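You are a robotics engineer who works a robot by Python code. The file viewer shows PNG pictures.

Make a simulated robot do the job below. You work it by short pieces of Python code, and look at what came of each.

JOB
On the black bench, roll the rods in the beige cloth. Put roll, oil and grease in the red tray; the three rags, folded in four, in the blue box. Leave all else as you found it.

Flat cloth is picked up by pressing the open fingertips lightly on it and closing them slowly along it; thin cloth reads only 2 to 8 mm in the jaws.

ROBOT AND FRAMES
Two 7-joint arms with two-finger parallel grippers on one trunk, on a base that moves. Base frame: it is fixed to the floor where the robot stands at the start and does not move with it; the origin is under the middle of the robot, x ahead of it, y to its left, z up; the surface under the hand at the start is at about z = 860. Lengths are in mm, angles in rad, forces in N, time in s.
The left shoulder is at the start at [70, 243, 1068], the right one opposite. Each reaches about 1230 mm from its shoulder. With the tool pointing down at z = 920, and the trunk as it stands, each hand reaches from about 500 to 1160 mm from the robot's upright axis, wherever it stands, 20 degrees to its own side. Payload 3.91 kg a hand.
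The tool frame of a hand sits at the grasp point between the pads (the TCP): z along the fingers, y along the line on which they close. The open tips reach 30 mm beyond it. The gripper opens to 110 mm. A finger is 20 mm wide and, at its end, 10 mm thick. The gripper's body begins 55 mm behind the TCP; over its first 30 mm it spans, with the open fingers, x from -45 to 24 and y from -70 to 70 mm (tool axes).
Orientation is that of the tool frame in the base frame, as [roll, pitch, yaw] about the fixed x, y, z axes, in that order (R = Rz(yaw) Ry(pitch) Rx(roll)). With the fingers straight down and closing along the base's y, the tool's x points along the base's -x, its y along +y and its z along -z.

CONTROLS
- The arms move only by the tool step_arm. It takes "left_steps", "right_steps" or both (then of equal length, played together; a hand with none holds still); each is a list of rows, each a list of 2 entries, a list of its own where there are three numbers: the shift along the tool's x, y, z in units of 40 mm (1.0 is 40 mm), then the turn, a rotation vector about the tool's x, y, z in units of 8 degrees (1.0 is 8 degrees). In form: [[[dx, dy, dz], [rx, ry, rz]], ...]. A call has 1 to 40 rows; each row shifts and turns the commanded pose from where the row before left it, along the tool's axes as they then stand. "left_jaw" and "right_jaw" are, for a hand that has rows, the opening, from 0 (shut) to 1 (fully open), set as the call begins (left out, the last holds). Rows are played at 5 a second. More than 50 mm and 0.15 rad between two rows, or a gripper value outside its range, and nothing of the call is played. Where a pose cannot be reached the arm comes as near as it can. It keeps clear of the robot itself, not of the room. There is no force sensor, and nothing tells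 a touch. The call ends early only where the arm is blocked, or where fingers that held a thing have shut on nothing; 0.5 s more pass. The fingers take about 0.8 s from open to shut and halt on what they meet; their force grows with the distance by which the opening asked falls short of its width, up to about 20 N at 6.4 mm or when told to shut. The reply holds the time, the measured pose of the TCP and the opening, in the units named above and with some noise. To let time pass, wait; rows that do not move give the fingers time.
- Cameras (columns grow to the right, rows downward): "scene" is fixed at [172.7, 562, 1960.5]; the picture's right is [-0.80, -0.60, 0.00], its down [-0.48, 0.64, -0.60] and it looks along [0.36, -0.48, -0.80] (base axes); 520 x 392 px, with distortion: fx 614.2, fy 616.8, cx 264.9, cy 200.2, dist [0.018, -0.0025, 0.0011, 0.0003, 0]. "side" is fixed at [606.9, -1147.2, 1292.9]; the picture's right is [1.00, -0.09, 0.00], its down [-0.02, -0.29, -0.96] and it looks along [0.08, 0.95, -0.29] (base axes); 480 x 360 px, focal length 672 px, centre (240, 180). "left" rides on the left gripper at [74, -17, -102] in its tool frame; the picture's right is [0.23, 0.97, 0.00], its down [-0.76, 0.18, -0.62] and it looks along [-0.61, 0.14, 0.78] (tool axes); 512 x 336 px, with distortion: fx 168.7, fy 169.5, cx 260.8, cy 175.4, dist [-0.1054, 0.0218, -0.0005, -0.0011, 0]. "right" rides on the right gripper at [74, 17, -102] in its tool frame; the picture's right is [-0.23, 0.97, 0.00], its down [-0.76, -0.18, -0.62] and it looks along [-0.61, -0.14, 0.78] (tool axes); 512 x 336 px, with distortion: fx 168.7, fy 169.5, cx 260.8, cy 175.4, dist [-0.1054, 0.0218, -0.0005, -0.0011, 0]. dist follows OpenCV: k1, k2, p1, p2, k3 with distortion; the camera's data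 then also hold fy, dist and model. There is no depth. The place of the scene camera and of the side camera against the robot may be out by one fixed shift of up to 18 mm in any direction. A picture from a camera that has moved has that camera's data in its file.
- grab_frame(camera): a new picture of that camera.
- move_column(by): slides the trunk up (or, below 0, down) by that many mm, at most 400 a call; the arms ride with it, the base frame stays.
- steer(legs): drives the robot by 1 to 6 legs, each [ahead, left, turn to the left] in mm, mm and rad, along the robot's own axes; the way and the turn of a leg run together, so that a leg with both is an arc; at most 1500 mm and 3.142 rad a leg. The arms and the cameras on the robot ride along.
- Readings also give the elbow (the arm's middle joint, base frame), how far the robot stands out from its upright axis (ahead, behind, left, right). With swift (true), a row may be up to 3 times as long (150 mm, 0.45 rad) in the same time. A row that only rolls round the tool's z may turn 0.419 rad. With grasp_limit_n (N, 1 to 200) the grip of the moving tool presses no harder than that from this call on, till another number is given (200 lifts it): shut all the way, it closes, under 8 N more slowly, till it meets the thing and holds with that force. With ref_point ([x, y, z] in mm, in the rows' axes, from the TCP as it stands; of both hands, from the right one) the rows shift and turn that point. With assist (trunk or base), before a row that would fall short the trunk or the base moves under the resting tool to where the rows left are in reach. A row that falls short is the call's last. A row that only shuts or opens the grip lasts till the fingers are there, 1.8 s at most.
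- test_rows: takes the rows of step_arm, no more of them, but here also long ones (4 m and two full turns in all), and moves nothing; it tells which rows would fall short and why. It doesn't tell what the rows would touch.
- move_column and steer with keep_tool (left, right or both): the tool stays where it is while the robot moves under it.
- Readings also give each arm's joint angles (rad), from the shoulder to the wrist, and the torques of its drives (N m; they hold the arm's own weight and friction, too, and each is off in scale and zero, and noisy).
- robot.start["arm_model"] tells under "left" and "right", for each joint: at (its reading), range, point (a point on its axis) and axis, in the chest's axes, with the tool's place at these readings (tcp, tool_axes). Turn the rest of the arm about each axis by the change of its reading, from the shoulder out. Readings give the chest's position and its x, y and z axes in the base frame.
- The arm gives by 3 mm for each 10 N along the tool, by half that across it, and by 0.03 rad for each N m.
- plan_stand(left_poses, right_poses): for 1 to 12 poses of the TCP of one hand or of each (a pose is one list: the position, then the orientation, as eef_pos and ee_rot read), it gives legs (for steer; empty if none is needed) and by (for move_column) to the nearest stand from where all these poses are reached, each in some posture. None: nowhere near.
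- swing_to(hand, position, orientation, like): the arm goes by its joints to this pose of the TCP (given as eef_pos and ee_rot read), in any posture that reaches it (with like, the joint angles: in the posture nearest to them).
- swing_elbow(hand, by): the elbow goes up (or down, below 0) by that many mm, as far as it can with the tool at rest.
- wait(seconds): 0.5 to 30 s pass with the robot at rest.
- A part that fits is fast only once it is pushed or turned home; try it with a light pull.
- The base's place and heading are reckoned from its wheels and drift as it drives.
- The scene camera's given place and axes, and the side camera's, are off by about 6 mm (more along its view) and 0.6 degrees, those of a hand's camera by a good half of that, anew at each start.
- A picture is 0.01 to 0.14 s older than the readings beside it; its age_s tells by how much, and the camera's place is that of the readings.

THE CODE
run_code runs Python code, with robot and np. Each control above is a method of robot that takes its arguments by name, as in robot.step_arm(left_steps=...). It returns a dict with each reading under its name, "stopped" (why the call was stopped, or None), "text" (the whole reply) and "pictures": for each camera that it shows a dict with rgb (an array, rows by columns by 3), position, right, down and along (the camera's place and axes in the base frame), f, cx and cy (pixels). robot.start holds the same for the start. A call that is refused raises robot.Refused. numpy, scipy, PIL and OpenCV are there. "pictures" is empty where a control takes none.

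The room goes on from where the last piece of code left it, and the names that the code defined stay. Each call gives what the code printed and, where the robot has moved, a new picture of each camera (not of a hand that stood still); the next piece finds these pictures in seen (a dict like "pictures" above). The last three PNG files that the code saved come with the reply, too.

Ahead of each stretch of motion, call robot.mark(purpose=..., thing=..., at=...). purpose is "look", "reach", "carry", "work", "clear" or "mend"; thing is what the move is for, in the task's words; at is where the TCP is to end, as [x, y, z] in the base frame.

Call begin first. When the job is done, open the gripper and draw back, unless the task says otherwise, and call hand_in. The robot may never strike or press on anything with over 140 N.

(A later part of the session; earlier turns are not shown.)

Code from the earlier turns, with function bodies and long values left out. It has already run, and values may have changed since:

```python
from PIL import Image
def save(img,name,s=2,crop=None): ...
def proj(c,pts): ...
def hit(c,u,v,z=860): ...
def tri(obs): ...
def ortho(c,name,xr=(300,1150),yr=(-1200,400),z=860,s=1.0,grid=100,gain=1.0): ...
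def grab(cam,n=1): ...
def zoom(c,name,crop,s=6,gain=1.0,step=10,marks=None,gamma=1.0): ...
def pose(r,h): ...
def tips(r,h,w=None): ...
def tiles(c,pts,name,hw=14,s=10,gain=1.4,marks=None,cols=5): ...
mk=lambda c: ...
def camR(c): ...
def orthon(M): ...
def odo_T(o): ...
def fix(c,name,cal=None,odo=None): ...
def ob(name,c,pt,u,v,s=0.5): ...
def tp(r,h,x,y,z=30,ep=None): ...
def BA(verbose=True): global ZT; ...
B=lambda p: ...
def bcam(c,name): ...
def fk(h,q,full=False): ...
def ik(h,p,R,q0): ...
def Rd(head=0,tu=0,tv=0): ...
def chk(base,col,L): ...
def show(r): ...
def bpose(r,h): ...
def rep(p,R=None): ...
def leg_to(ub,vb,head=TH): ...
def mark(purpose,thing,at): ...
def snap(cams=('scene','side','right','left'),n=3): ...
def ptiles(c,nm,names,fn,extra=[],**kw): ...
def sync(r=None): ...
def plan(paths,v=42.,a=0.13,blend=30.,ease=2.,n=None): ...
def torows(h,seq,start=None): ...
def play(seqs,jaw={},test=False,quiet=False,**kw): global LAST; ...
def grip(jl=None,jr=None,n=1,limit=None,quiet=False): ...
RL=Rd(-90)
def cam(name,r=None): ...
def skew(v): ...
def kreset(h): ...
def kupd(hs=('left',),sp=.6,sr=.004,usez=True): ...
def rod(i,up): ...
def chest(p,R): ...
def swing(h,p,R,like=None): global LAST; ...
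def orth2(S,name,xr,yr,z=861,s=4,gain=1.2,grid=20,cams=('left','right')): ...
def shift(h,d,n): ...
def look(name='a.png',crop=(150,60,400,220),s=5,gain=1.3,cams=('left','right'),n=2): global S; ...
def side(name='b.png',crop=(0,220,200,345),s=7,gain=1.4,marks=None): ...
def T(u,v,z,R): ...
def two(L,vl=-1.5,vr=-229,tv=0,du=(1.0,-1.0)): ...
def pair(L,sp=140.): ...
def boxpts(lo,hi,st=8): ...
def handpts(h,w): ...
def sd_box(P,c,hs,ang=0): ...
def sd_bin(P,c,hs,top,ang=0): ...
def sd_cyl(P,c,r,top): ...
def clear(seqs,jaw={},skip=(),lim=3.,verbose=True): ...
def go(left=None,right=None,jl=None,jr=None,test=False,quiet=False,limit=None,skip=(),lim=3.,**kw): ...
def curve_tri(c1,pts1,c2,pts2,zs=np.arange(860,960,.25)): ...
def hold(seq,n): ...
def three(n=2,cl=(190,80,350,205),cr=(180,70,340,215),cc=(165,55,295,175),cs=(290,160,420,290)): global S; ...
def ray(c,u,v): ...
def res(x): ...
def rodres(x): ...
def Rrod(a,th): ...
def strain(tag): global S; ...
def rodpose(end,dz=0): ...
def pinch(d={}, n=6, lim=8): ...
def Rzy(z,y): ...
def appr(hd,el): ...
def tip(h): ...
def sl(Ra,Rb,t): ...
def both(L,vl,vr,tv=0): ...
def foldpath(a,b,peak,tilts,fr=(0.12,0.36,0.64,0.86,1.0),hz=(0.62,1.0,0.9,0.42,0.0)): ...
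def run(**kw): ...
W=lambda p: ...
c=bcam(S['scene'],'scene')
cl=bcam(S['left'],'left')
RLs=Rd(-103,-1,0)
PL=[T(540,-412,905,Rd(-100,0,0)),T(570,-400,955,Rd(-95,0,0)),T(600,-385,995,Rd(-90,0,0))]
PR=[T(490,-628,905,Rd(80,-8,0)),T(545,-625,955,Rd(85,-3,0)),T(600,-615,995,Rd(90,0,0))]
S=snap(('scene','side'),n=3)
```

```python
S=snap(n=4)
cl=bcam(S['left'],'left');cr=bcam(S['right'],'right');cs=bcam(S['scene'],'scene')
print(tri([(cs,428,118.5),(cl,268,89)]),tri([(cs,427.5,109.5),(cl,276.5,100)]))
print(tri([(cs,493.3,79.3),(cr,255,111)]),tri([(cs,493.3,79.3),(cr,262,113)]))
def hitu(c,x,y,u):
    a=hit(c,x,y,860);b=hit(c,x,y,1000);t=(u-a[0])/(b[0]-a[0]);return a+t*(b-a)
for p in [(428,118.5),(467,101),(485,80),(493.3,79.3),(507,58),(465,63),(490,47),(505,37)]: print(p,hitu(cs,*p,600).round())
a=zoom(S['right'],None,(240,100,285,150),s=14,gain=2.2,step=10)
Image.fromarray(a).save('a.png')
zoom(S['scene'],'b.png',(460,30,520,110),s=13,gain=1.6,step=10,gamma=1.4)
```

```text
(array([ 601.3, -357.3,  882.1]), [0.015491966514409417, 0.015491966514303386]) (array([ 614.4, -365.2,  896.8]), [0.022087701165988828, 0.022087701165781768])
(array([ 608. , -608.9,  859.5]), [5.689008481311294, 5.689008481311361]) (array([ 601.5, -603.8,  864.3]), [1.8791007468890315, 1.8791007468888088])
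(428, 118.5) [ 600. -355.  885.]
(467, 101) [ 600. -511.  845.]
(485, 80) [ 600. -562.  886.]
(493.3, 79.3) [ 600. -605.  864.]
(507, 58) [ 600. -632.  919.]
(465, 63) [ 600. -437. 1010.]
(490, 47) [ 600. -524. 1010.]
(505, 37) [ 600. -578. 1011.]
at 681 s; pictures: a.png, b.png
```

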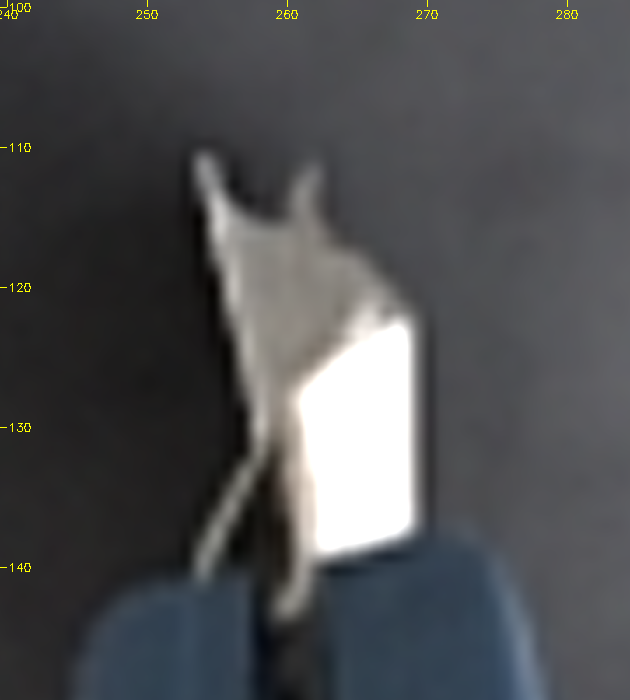

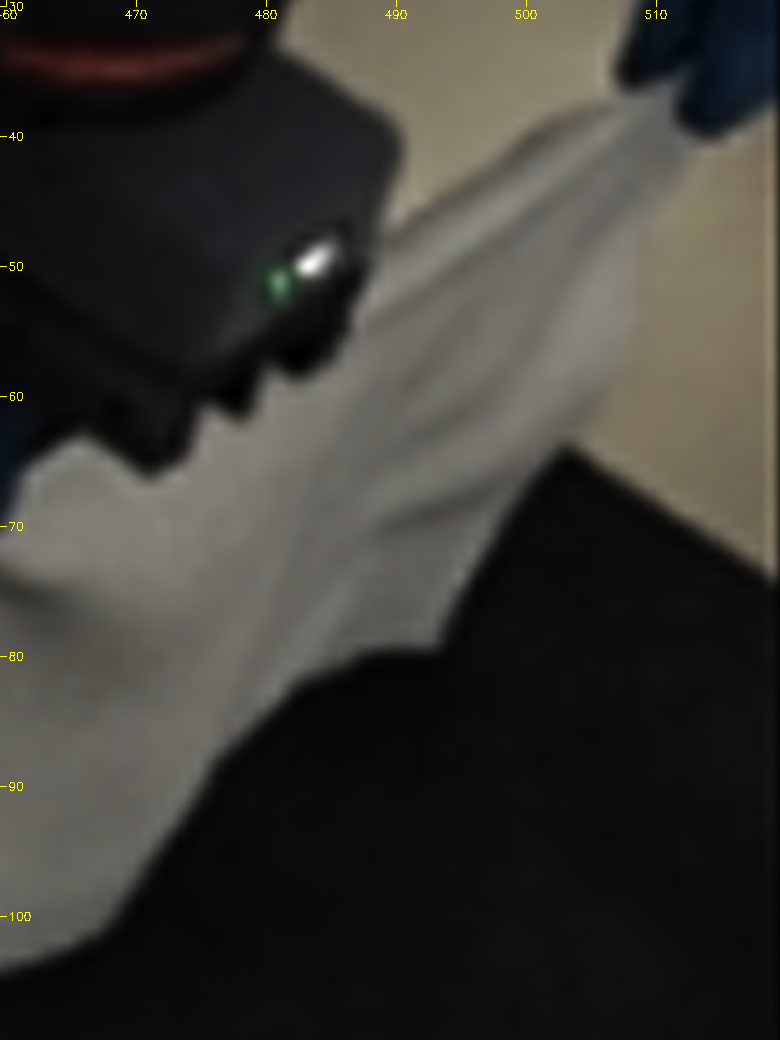

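```python
PL=[T(580,-382,982,Rd(-90,-3,0)),T(540,-381,940,Rd(-90,-8,0)),T(503,-381,895,Rd(-90,-14,0)),T(480,-381,868,Rd(-90,-18,0))]
PR=[T(575,-618,990,Rd(90,-3,0)),T(528,-619,948,Rd(90,-8,0)),T(488,-619,898,Rd(90,-14,0)),T(464,-619,868,Rd(90,-18,0))]
run(left=PL,right=PR,jl=0,jr=0,v=[16,16,14,10],limit=12)
S=snap(n=3)
look('a.png',crop=(190,70,400,220),s=4,gain=1.3)
```

```text
clearance {}
t=684.8 left at [ 470.7 -381.1  897.3] err [-0.1 -0.1  0.8] rot [-0.  -0.  -0.3] w=2.8
t=684.8 right at [ 453.9 -617.2  895.8] err [-0.8  1.8 -0.7] rot [ 0.2 -0.   0.1] w=2.8
at 685 s; pictures: scene, right, left, side, a.png
```

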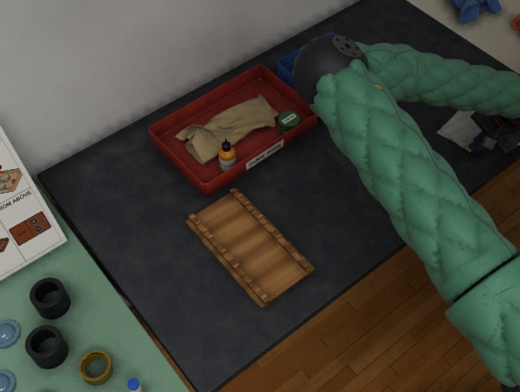

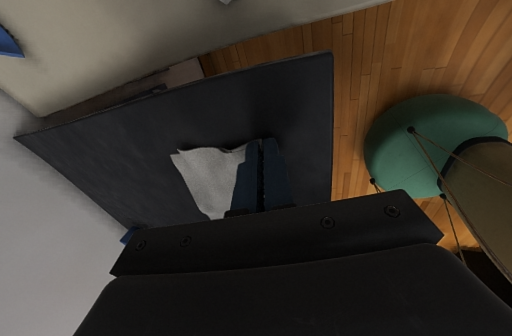

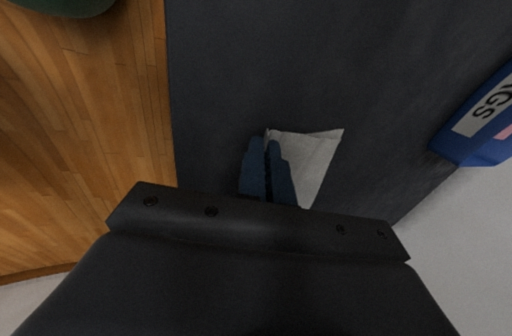

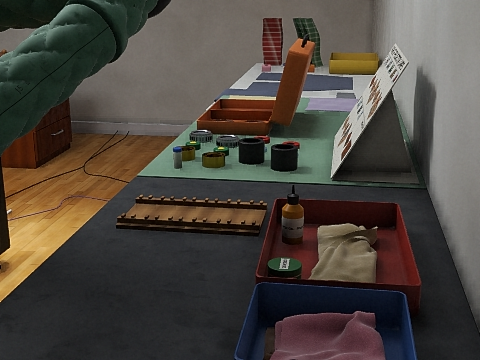

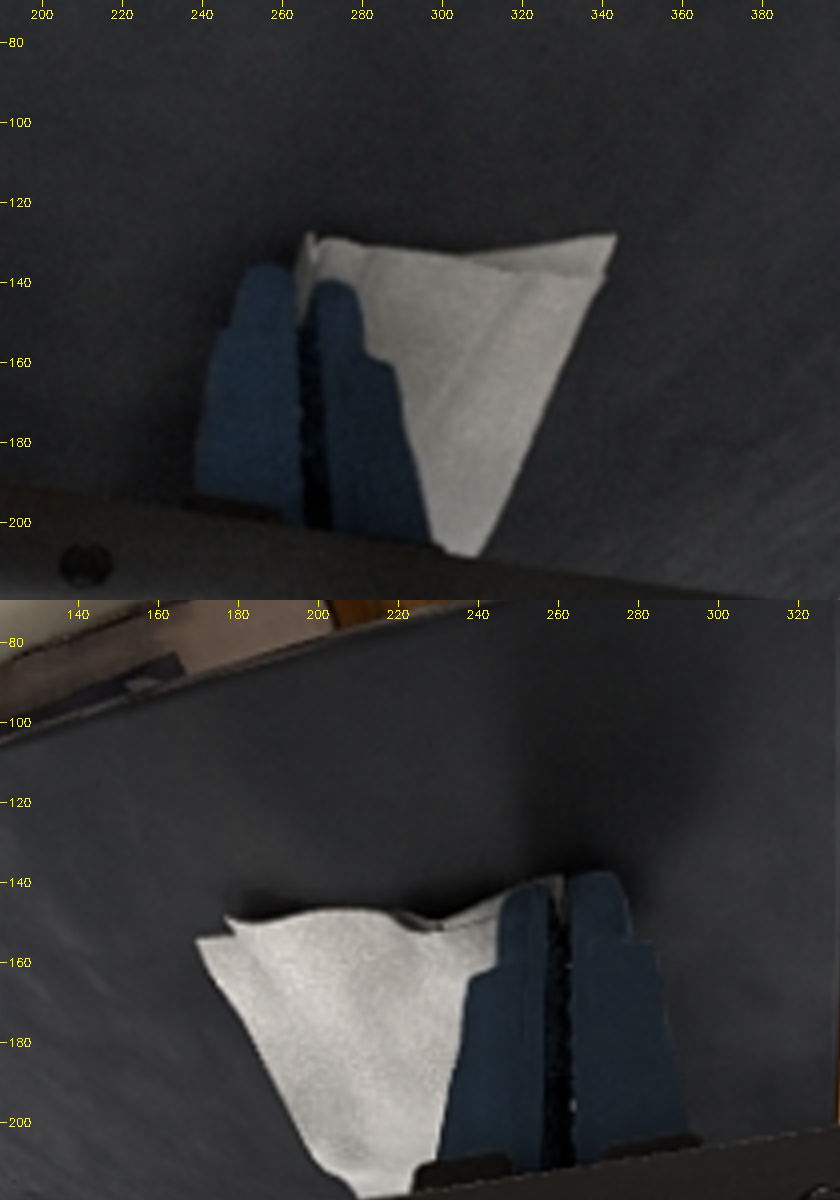

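```python
mark('clear','white rag',(455,-619,940))
RLt=Rd(-90,-18,0);RRt=Rd(90,-18,0)
play({'left':[T(479,-381,871,RLt),T(477,-381,874,RLt),T(475,-381,877,RLt)],
      'right':[T(463,-618,871,RRt),T(461,-618,874,RRt),T(459,-618,877,RRt)]},{'left':26,'right':26},quiet=True,grasp_limit_n=200)
run(left=[T(468,-378,912,Rd(-90,-12,0))],right=[T(455,-621,912,Rd(90,-12,0))],jl=26,jr=26,v=12)
S=snap(n=3)
look('a.png',crop=(190,70,400,220),s=4,gain=1.3)
```

```text
clearance {}
t=687.4 left at [ 461.5 -378.2  941.9] err [-0.3 -0.2  0.6] rot [ 0.2 -0.2 -0.1] w=25.8
t=687.4 right at [ 447.8 -620.5  941.2] err [-0.9  0.5 -0.1] rot [-0.2 -0.2  0.1] w=25.8
at 687 s; pictures: scene, right, left, side, a.png
```

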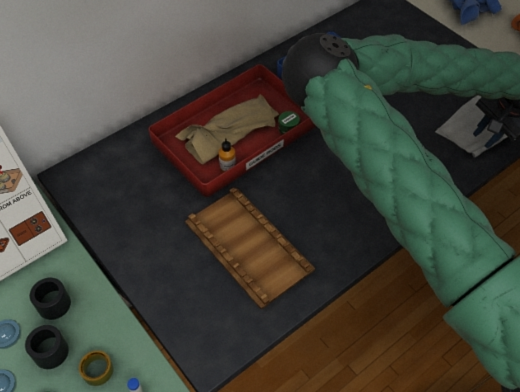

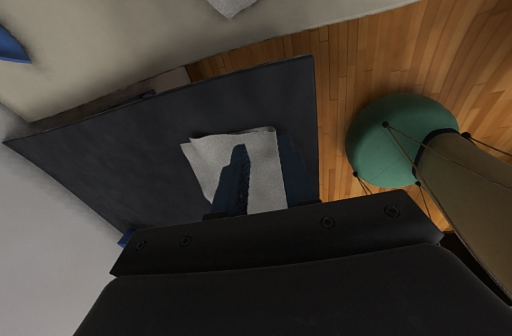

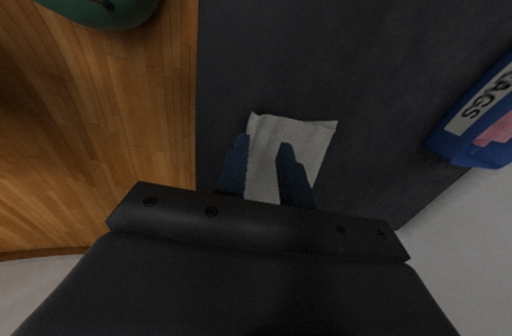

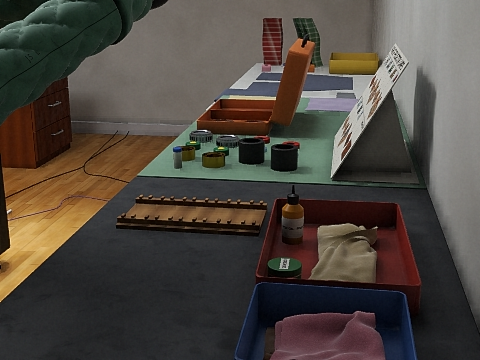

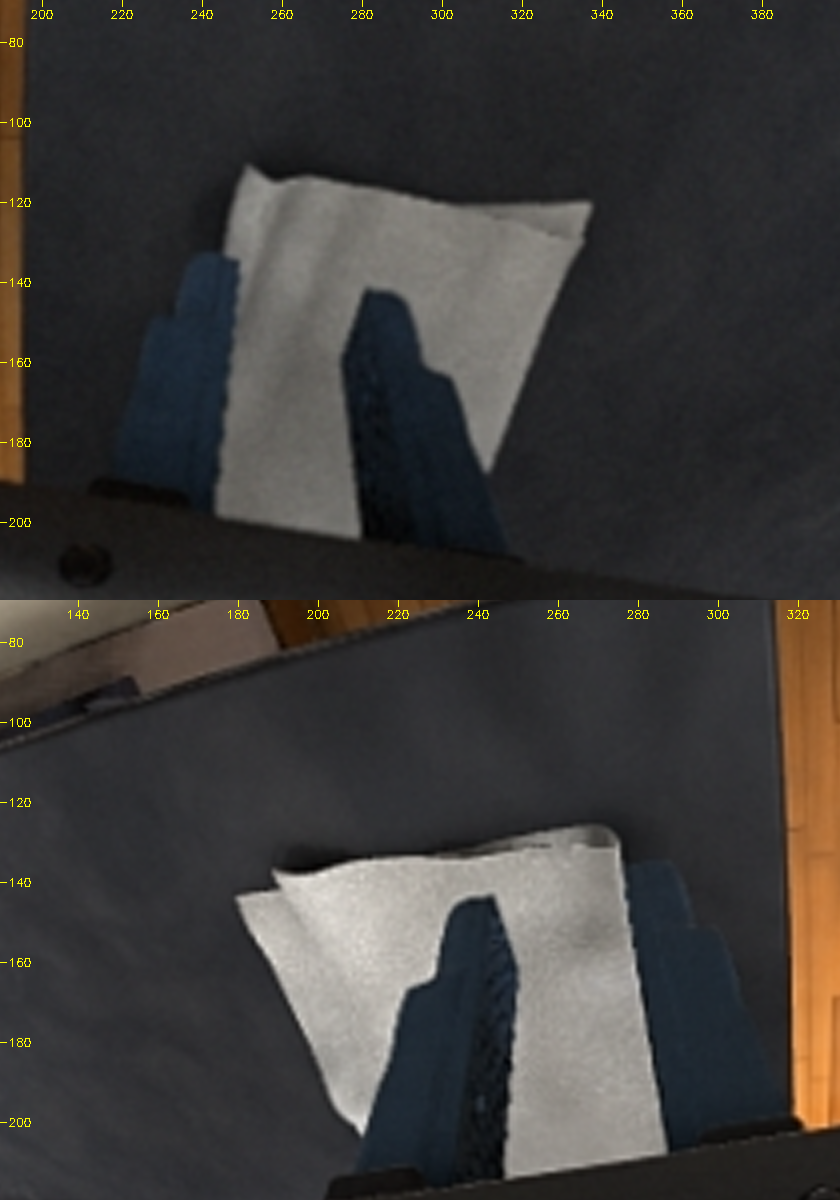

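```python
mark('reach','white rag',(552,-385,922))
PL=[T(500,-240,975,Rd(-90,-5,0)),T(545,-70,1000,RL),T(560,20,1000,RL)]
PR=[T(495,-560,935,Rd(55,-5,0)),T(540,-440,925,Rd(15,0,0)),T(552,-385,892,Rd(0,0,0.5))]
run(left=PL,right=PR,jl=36,jr=38,v=[38,38,25])
S=snap(n=4)
cr=bcam(S['right'],'right')
ortho(cr,'a.png',xr=(430,630),yr=(-650,-330),z=863,s=3.5,grid=20,gain=1.4)
zoom(S['right'],'b.png',(170,30,380,220),s=5,gain=1.3,step=20,gamma=1.5)
```

```text
clearance {}
t=690.9 left at [ 559.9   19.8 1030.4] err [-0.1 -0.2  0.4] rot [-0.1  0.  -0. ] w=35.8
t=690.9 right at [ 551.5 -384.6  921.4] err [-0.5  0.1 -0.6] rot [-0.1  0.1 -0.2] w=37.8
at 691 s; pictures: scene, right, left, side, a.png, b.png
```

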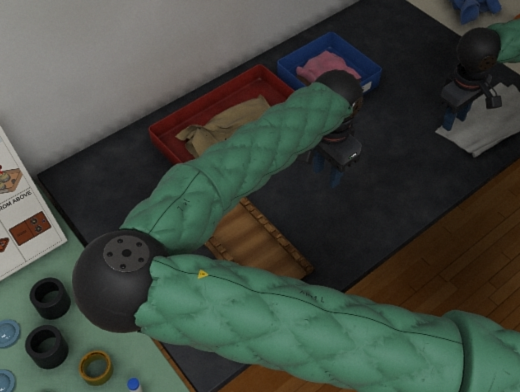

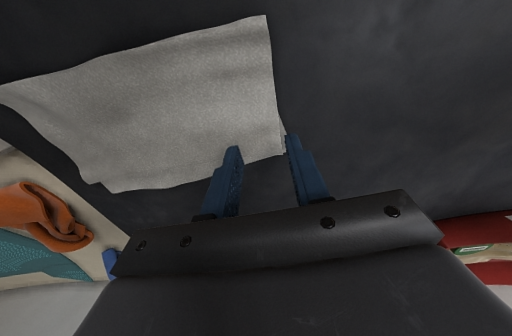

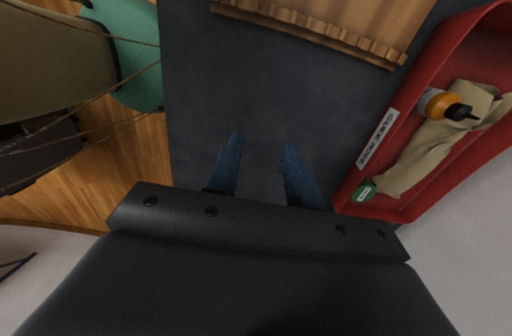

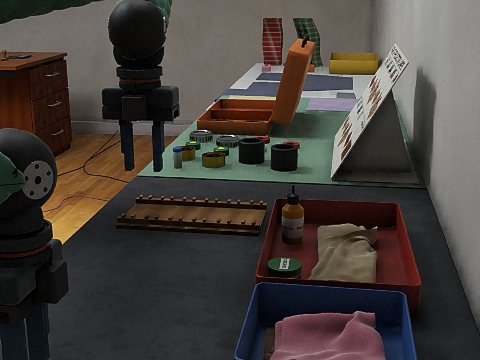

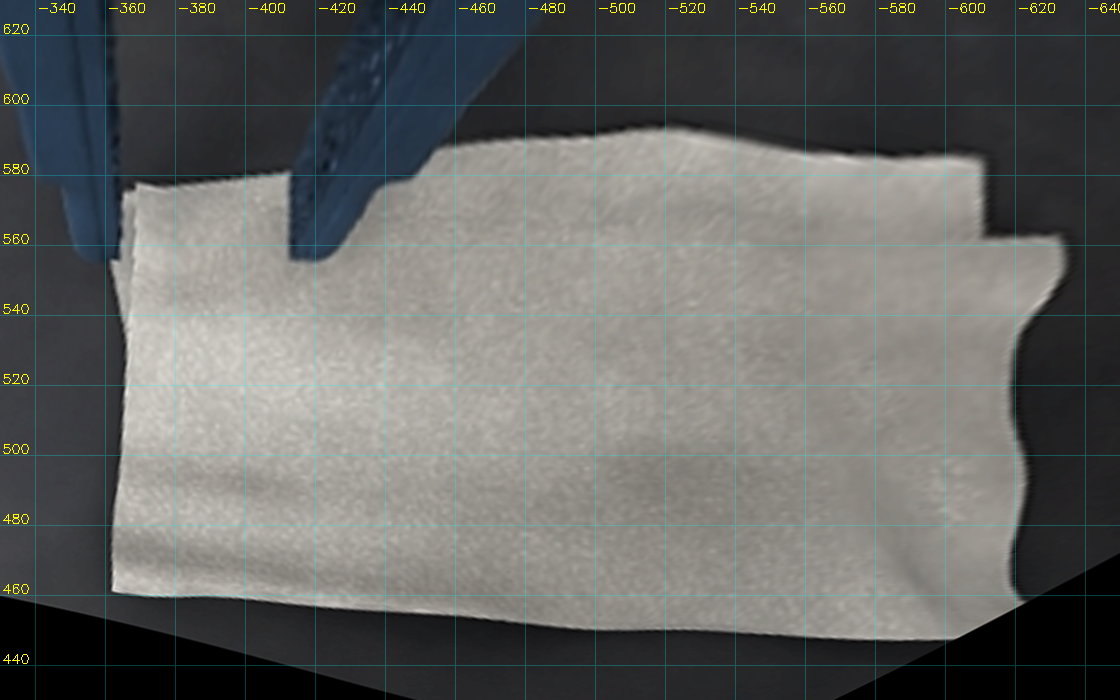

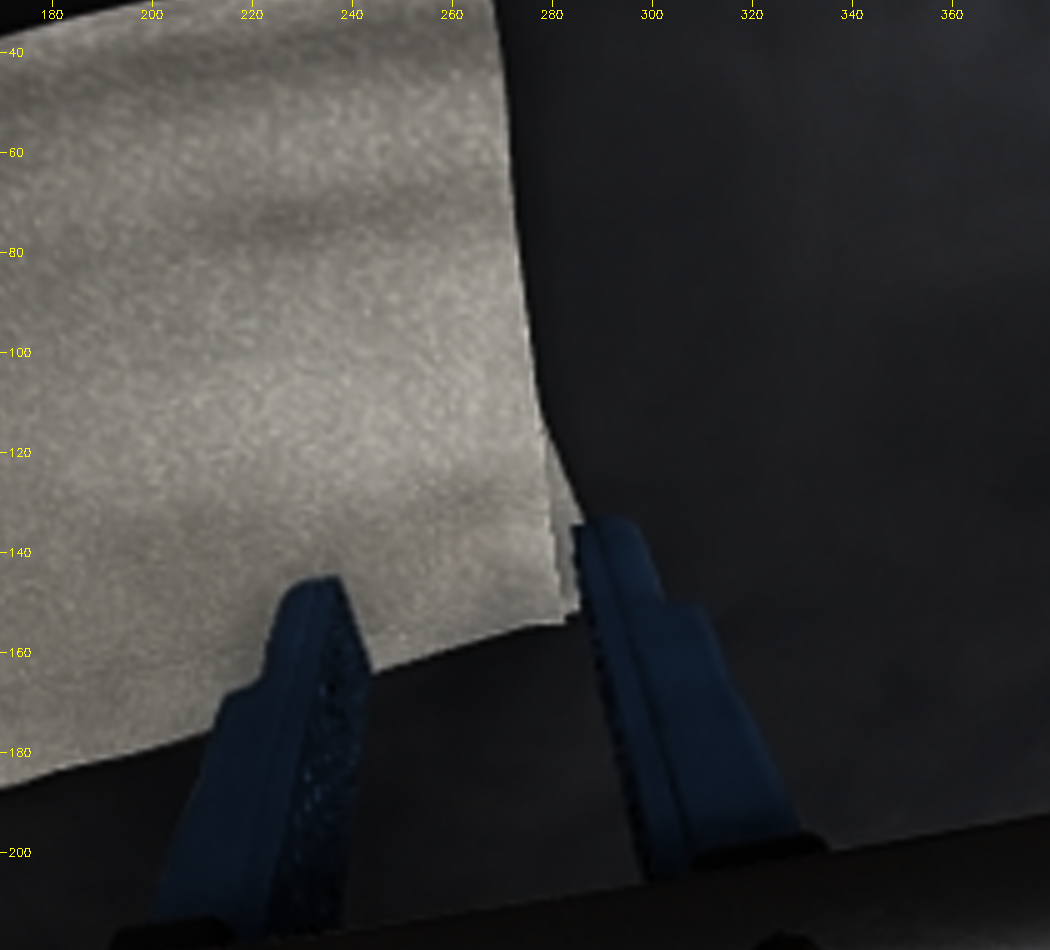

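```python
Rq=Rd(-3,0,0.5)
go(right=[T(548,-384.6,873,Rq),T(547.5,-384.8,859.2,Rq)],v=[12,5],jr=38)
S=snap(('right',),n=3)
zoom(S['right'],'a.png',(200,90,330,200),s=7,gain=1.3,step=10,gamma=1.5)
```

```text
clearance {}
t=692.7 right at [ 547.8 -383.8  892.2] err [0.3 0.8 3. ] rot [-0.2 -0.1  0.2] w=37.8
at 693 s; pictures: scene, right, side, a.png
```

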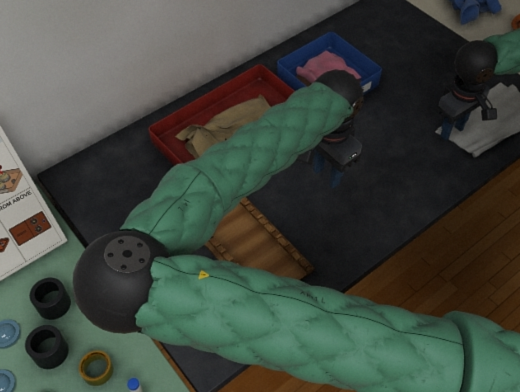

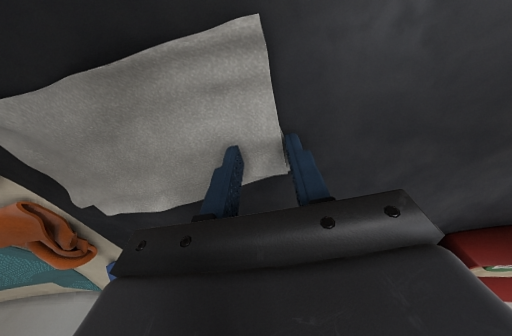

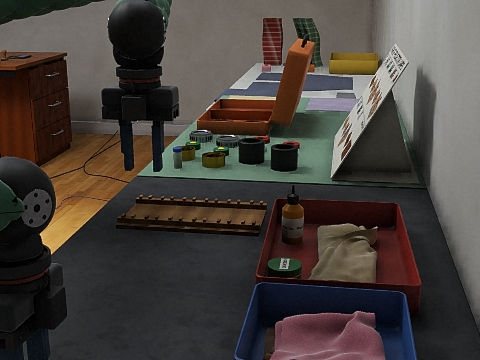

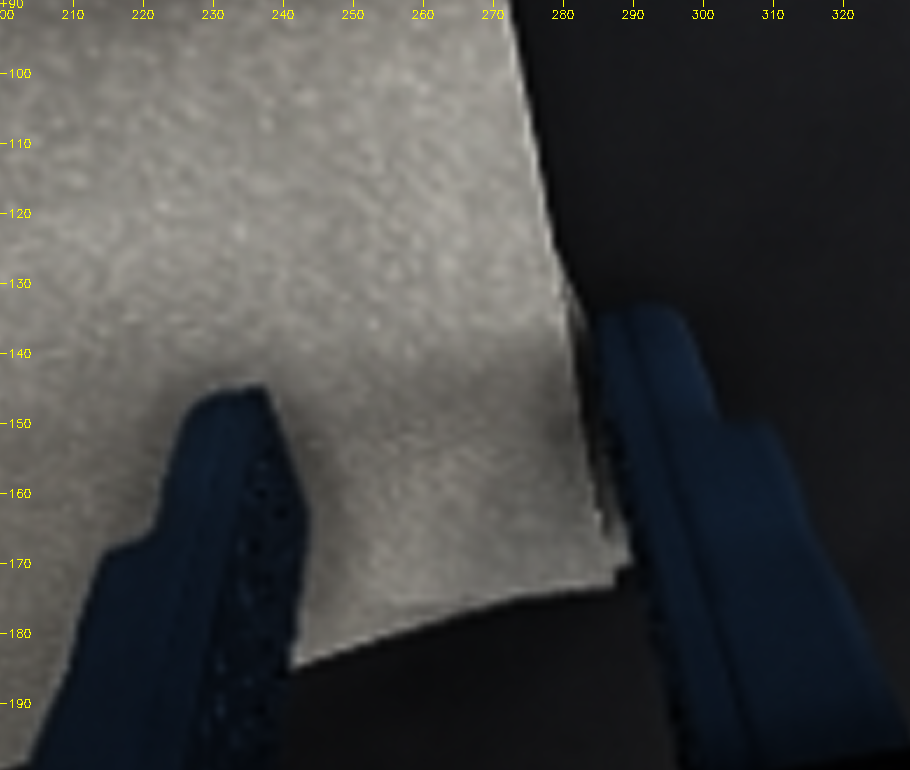

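```python
play({'right':hold([T(547.5,-386,859.0,Rd(-3,0,0.6)),T(547.4,-387.5,859.0,Rd(-3,0,0.7))],1)},{'right':22},grasp_limit_n=200)
S=snap(('right','scene'),n=3)
zoom(S['right'],'a.png',(200,90,330,200),s=7,gain=1.3,step=10,gamma=1.3)
zoom(S['scene'],'b.png',(425,100,495,165),s=12,gain=1.6,step=10,gamma=1.3)
```

```text
t=693.7 right at [ 547.6 -386.7  892.2] err [0.2 0.4 3.2] rot [-0.  -0.1  0.2] w=22.2
at 694 s; pictures: scene, right, side, a.png, b.png
```

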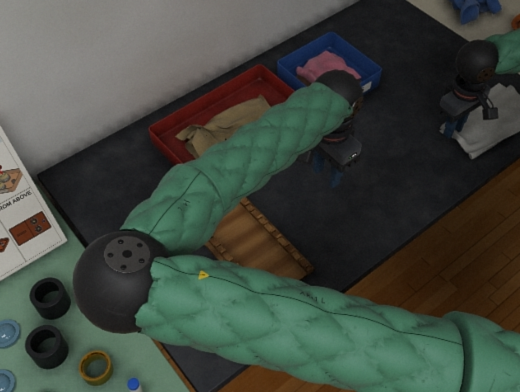

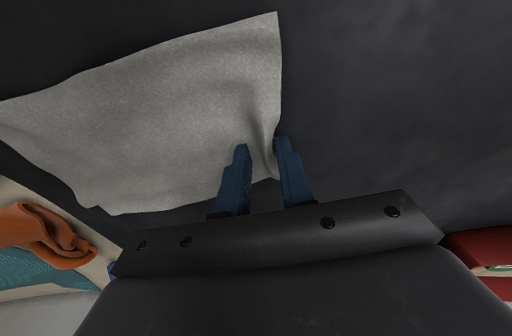

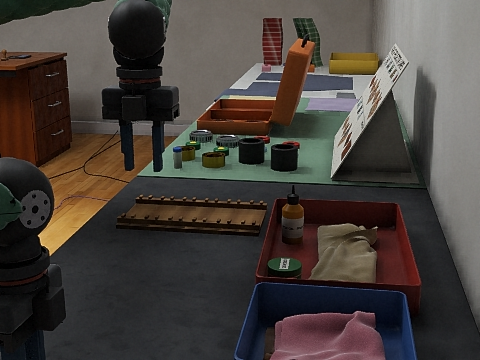

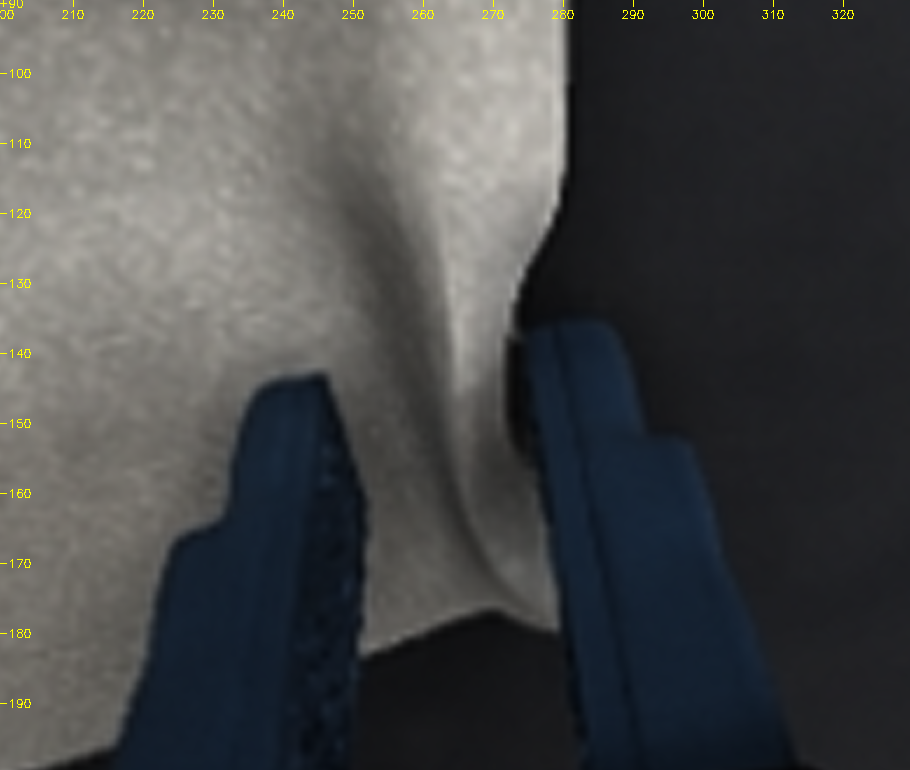

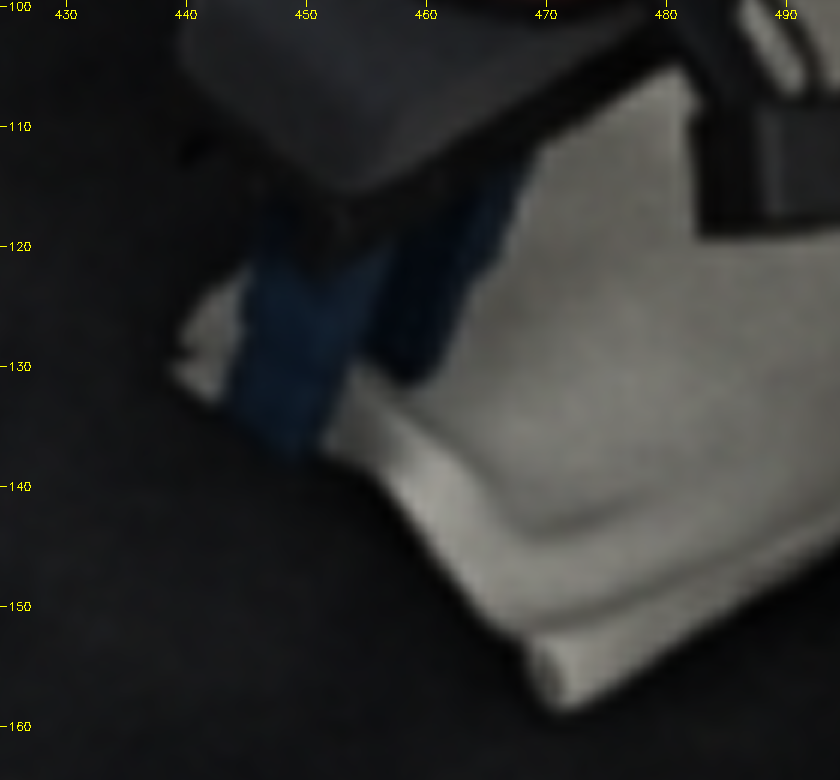

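```python
play({'right':hold([T(547.3,-389.5,859.3,Rd(-3,0,0.9)),T(547.2,-391.5,859.7,Rd(-3,0,1.1))],3)},{'right':0},grasp_limit_n=200)
mark('work','white rag',(536,-598,900))
FP=foldpath((547,-391.5,860),(536,-580,877),938,None)
WP=[T(*p,Rd(h,0,t)) for p,t,h in zip(FP,[0,-8,-20,-32,-38],[0,5,7,5,0])]
go(right=WP,test=True,v=14)
run(right=WP[:2],jr=0,v=14,limit=14)
S=snap(n=3)
zoom(S['right'],'a.png',(60,10,360,230),s=3.6,gain=1.4,step=20,gamma=1.3)
zoom(S['scene'],'c.png',(440,60,520,160),s=10,gain=1.6,step=20,gamma=1.3)
```

```text
t=694.8 right at [ 548.  -390.1  892.7] err [0.8 0.8 3. ] rot [-0.2 -0.  -0.2] w=6.0
clearance {}
21 rows: every row is in reach
clearance {}
t=697.3 right at [ 542.7 -462.8  967.7] err [-0.4  0.8 -0. ] rot [-0.1 -0.1 -0. ] w=4.2
at 697 s; pictures: scene, right, side, a.png, c.png
```

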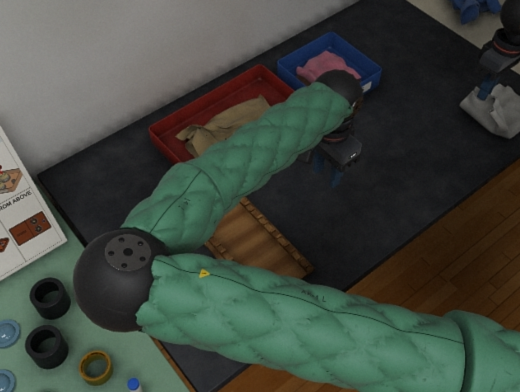

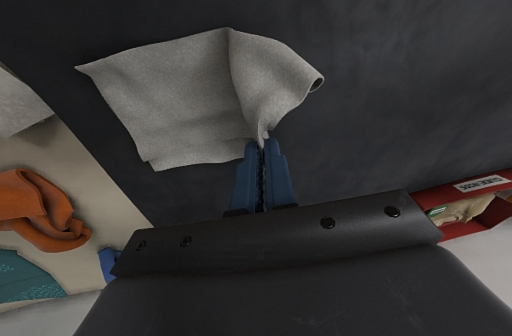

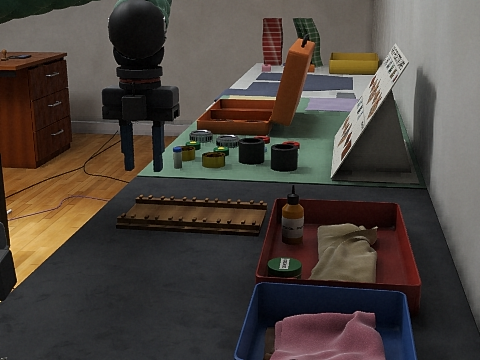

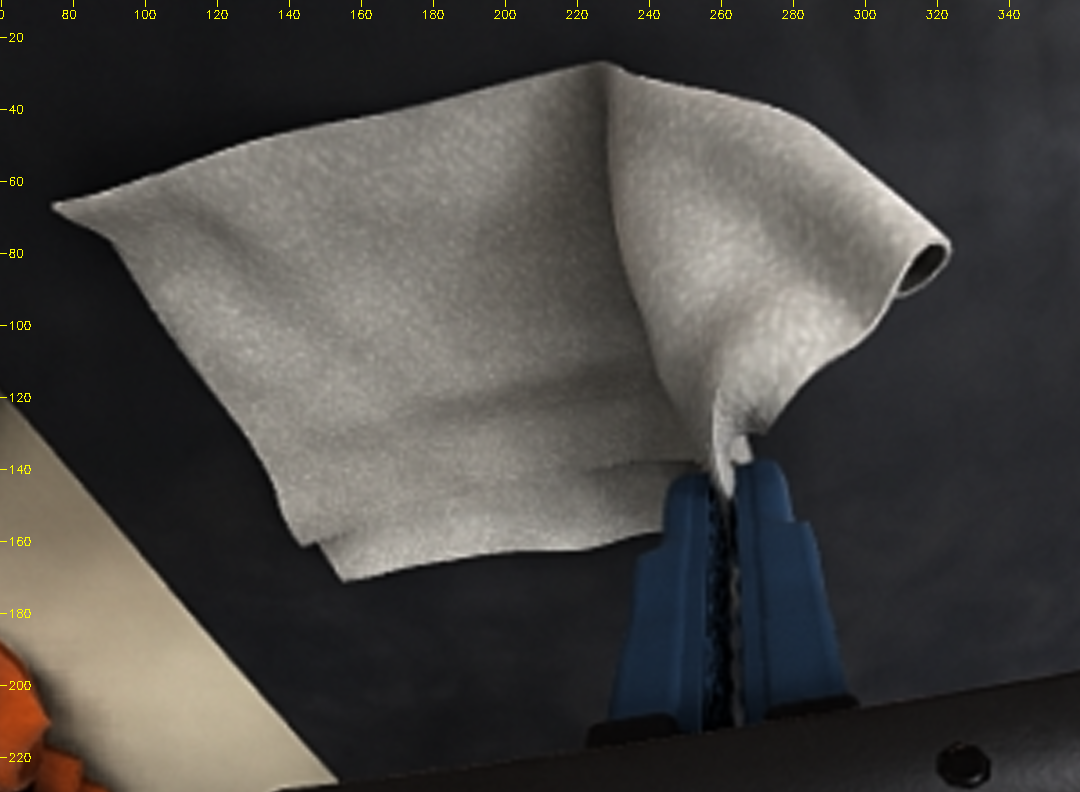

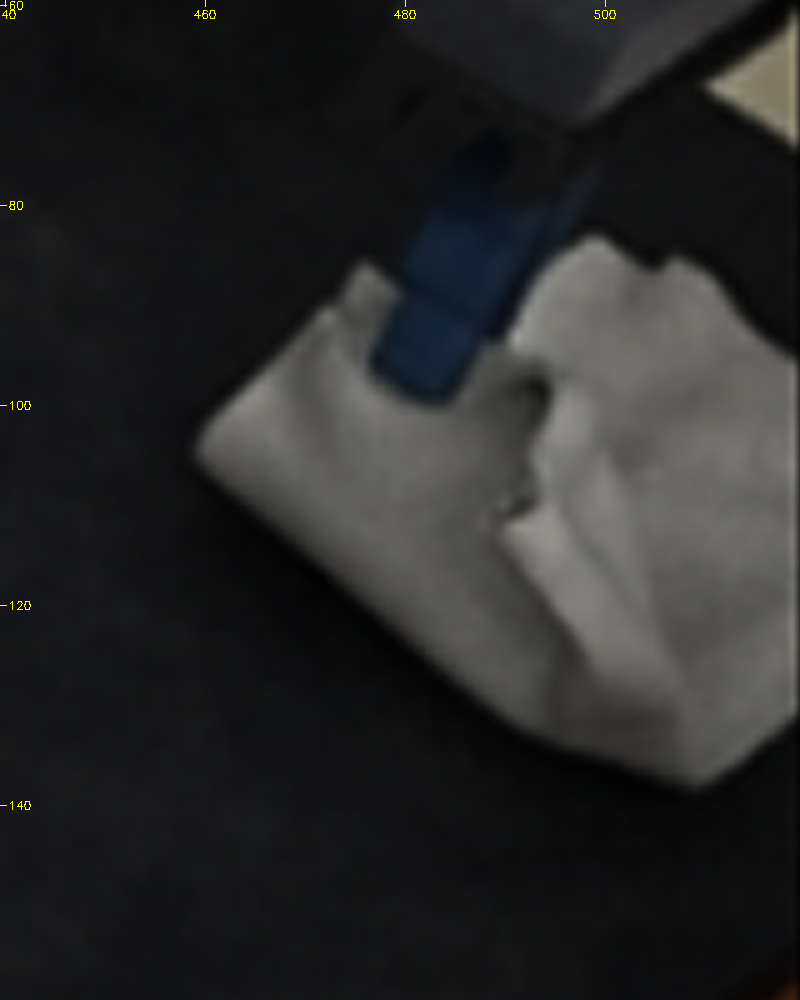

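```python
cr=bcam(S['right'],'right');cs=bcam(S['scene'],'scene')
for p in [(74,67),(91,77),(120,120),(144,161),(155,171),(225,27)]: print(p,hit(cr,*p,863).round(),hit(cr,*p,870).round())
print(tri([(cs,489.5,112),(cr,323,80)]))
WP=[T(540,-515,931,Rd(10,0,-20)),T(537,-558,903,Rd(10,0,-32)),T(535,-581,878,Rd(4,0,-38))]
run(right=WP,jr=0,v=14,limit=14)
S=snap(n=3)
zoom(S['right'],'a.png',(160,10,400,230),s=4.2,gain=1.4,step=20,gamma=1.3)
zoom(S['scene'],'c.png',(460,60,520,150),s=10,gain=1.6,step=20,gamma=1.3)
```

```text
(74, 67) [ 452. -622.  863.] [ 453. -616.  870.]
(91, 77) [ 463. -613.  863.] [ 463. -607.  870.]
(120, 120) [ 509. -610.  863.] [ 508. -605.  870.]
(144, 161) [ 566. -612.  863.] [ 562. -607.  870.]
(155, 171) [ 584. -606.  863.] [ 580. -602.  870.]
(225, 27) [ 449. -470.  863.] [ 450. -470.  870.]
(array([ 492.1, -415.4,  954.3]), [0.16356822243568528, 0.16356822243577407])
clearance {}
t=700.6 right at [ 534.8 -598.7  901.9] err [-0.2  0.8  0.3] rot [-0.4 -0.1 -0.1] w=4.0
at 701 s; pictures: scene, right, side, a.png, c.png
```

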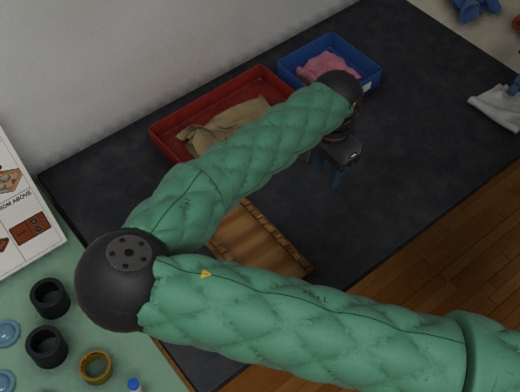

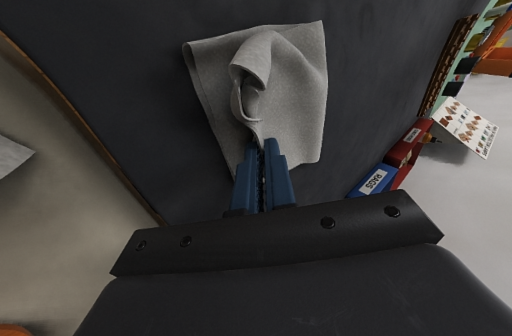

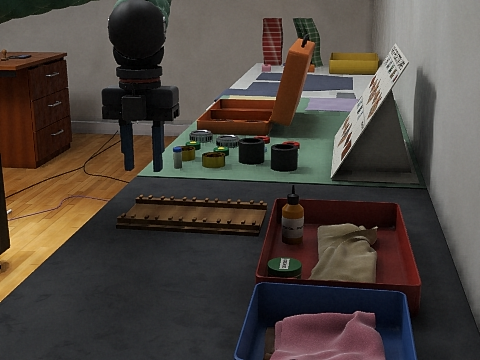

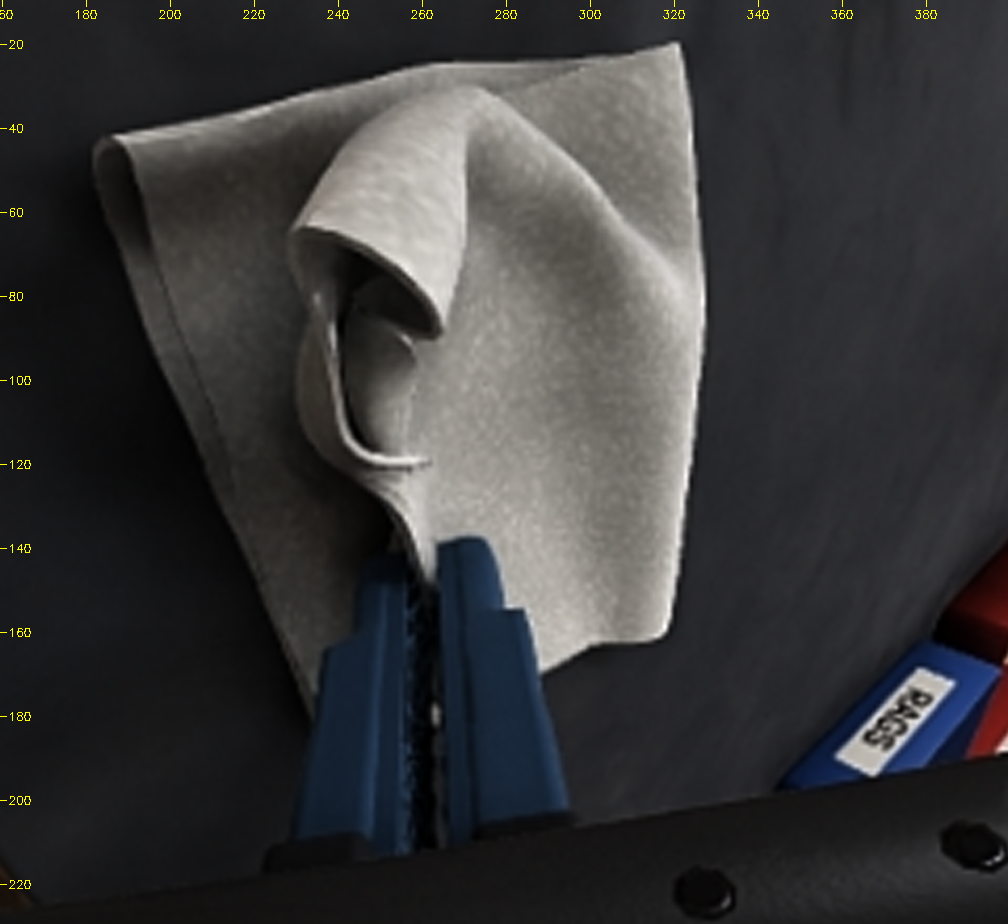

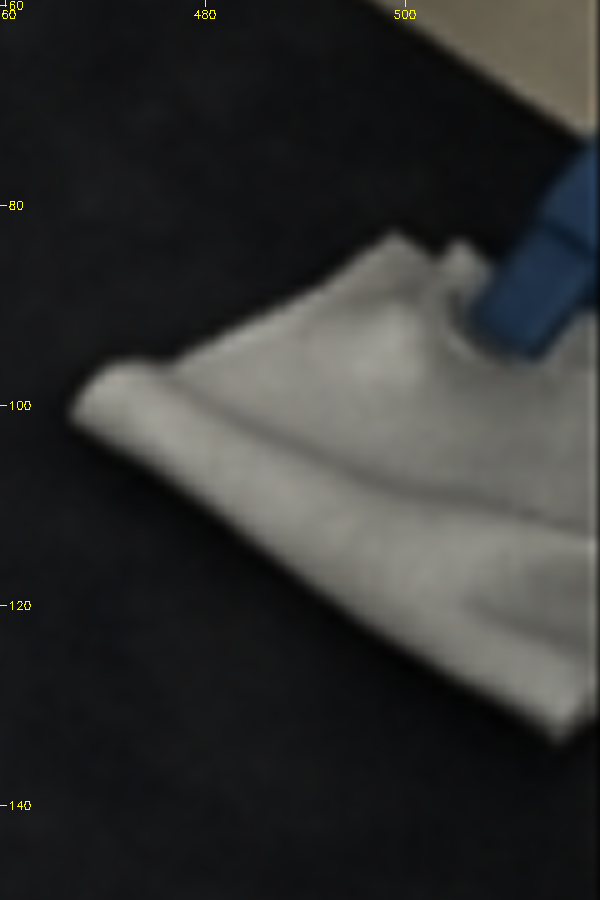

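```python
mark('clear','white rag',(533,-640,945))
R38=Rd(3,0,-38)
play({'right':[T(534,-578,879,R38),T(533,-578,881,R38),T(533,-582,883,R38)]},{'right':20},quiet=True,grasp_limit_n=200)
run(right=[T(532,-608,888,R38),T(532,-626,918,Rd(2,0,-30))],jr=20,v=10)
S=snap(n=3)
zoom(S['right'],'a.png',(190,10,430,230),s=4.2,gain=1.4,step=20,gamma=1.3)
zoom(S['scene'],'c.png',(460,60,520,150),s=10,gain=1.6,step=20,gamma=1.3)
cr=bcam(S['right'],'right')
ortho(cr,'b.png',xr=(420,620),yr=(-660,-440),z=868,s=4.5,grid=20,gain=1.4)
```

```text
clearance {}
t=703.5 right at [ 531.7 -640.7  943.9] err [-0.3  0.3 -0.1] rot [ 0.1 -0.2  0.2] w=20.0
at 703 s; pictures: scene, right, side, a.png, c.png, b.png
```

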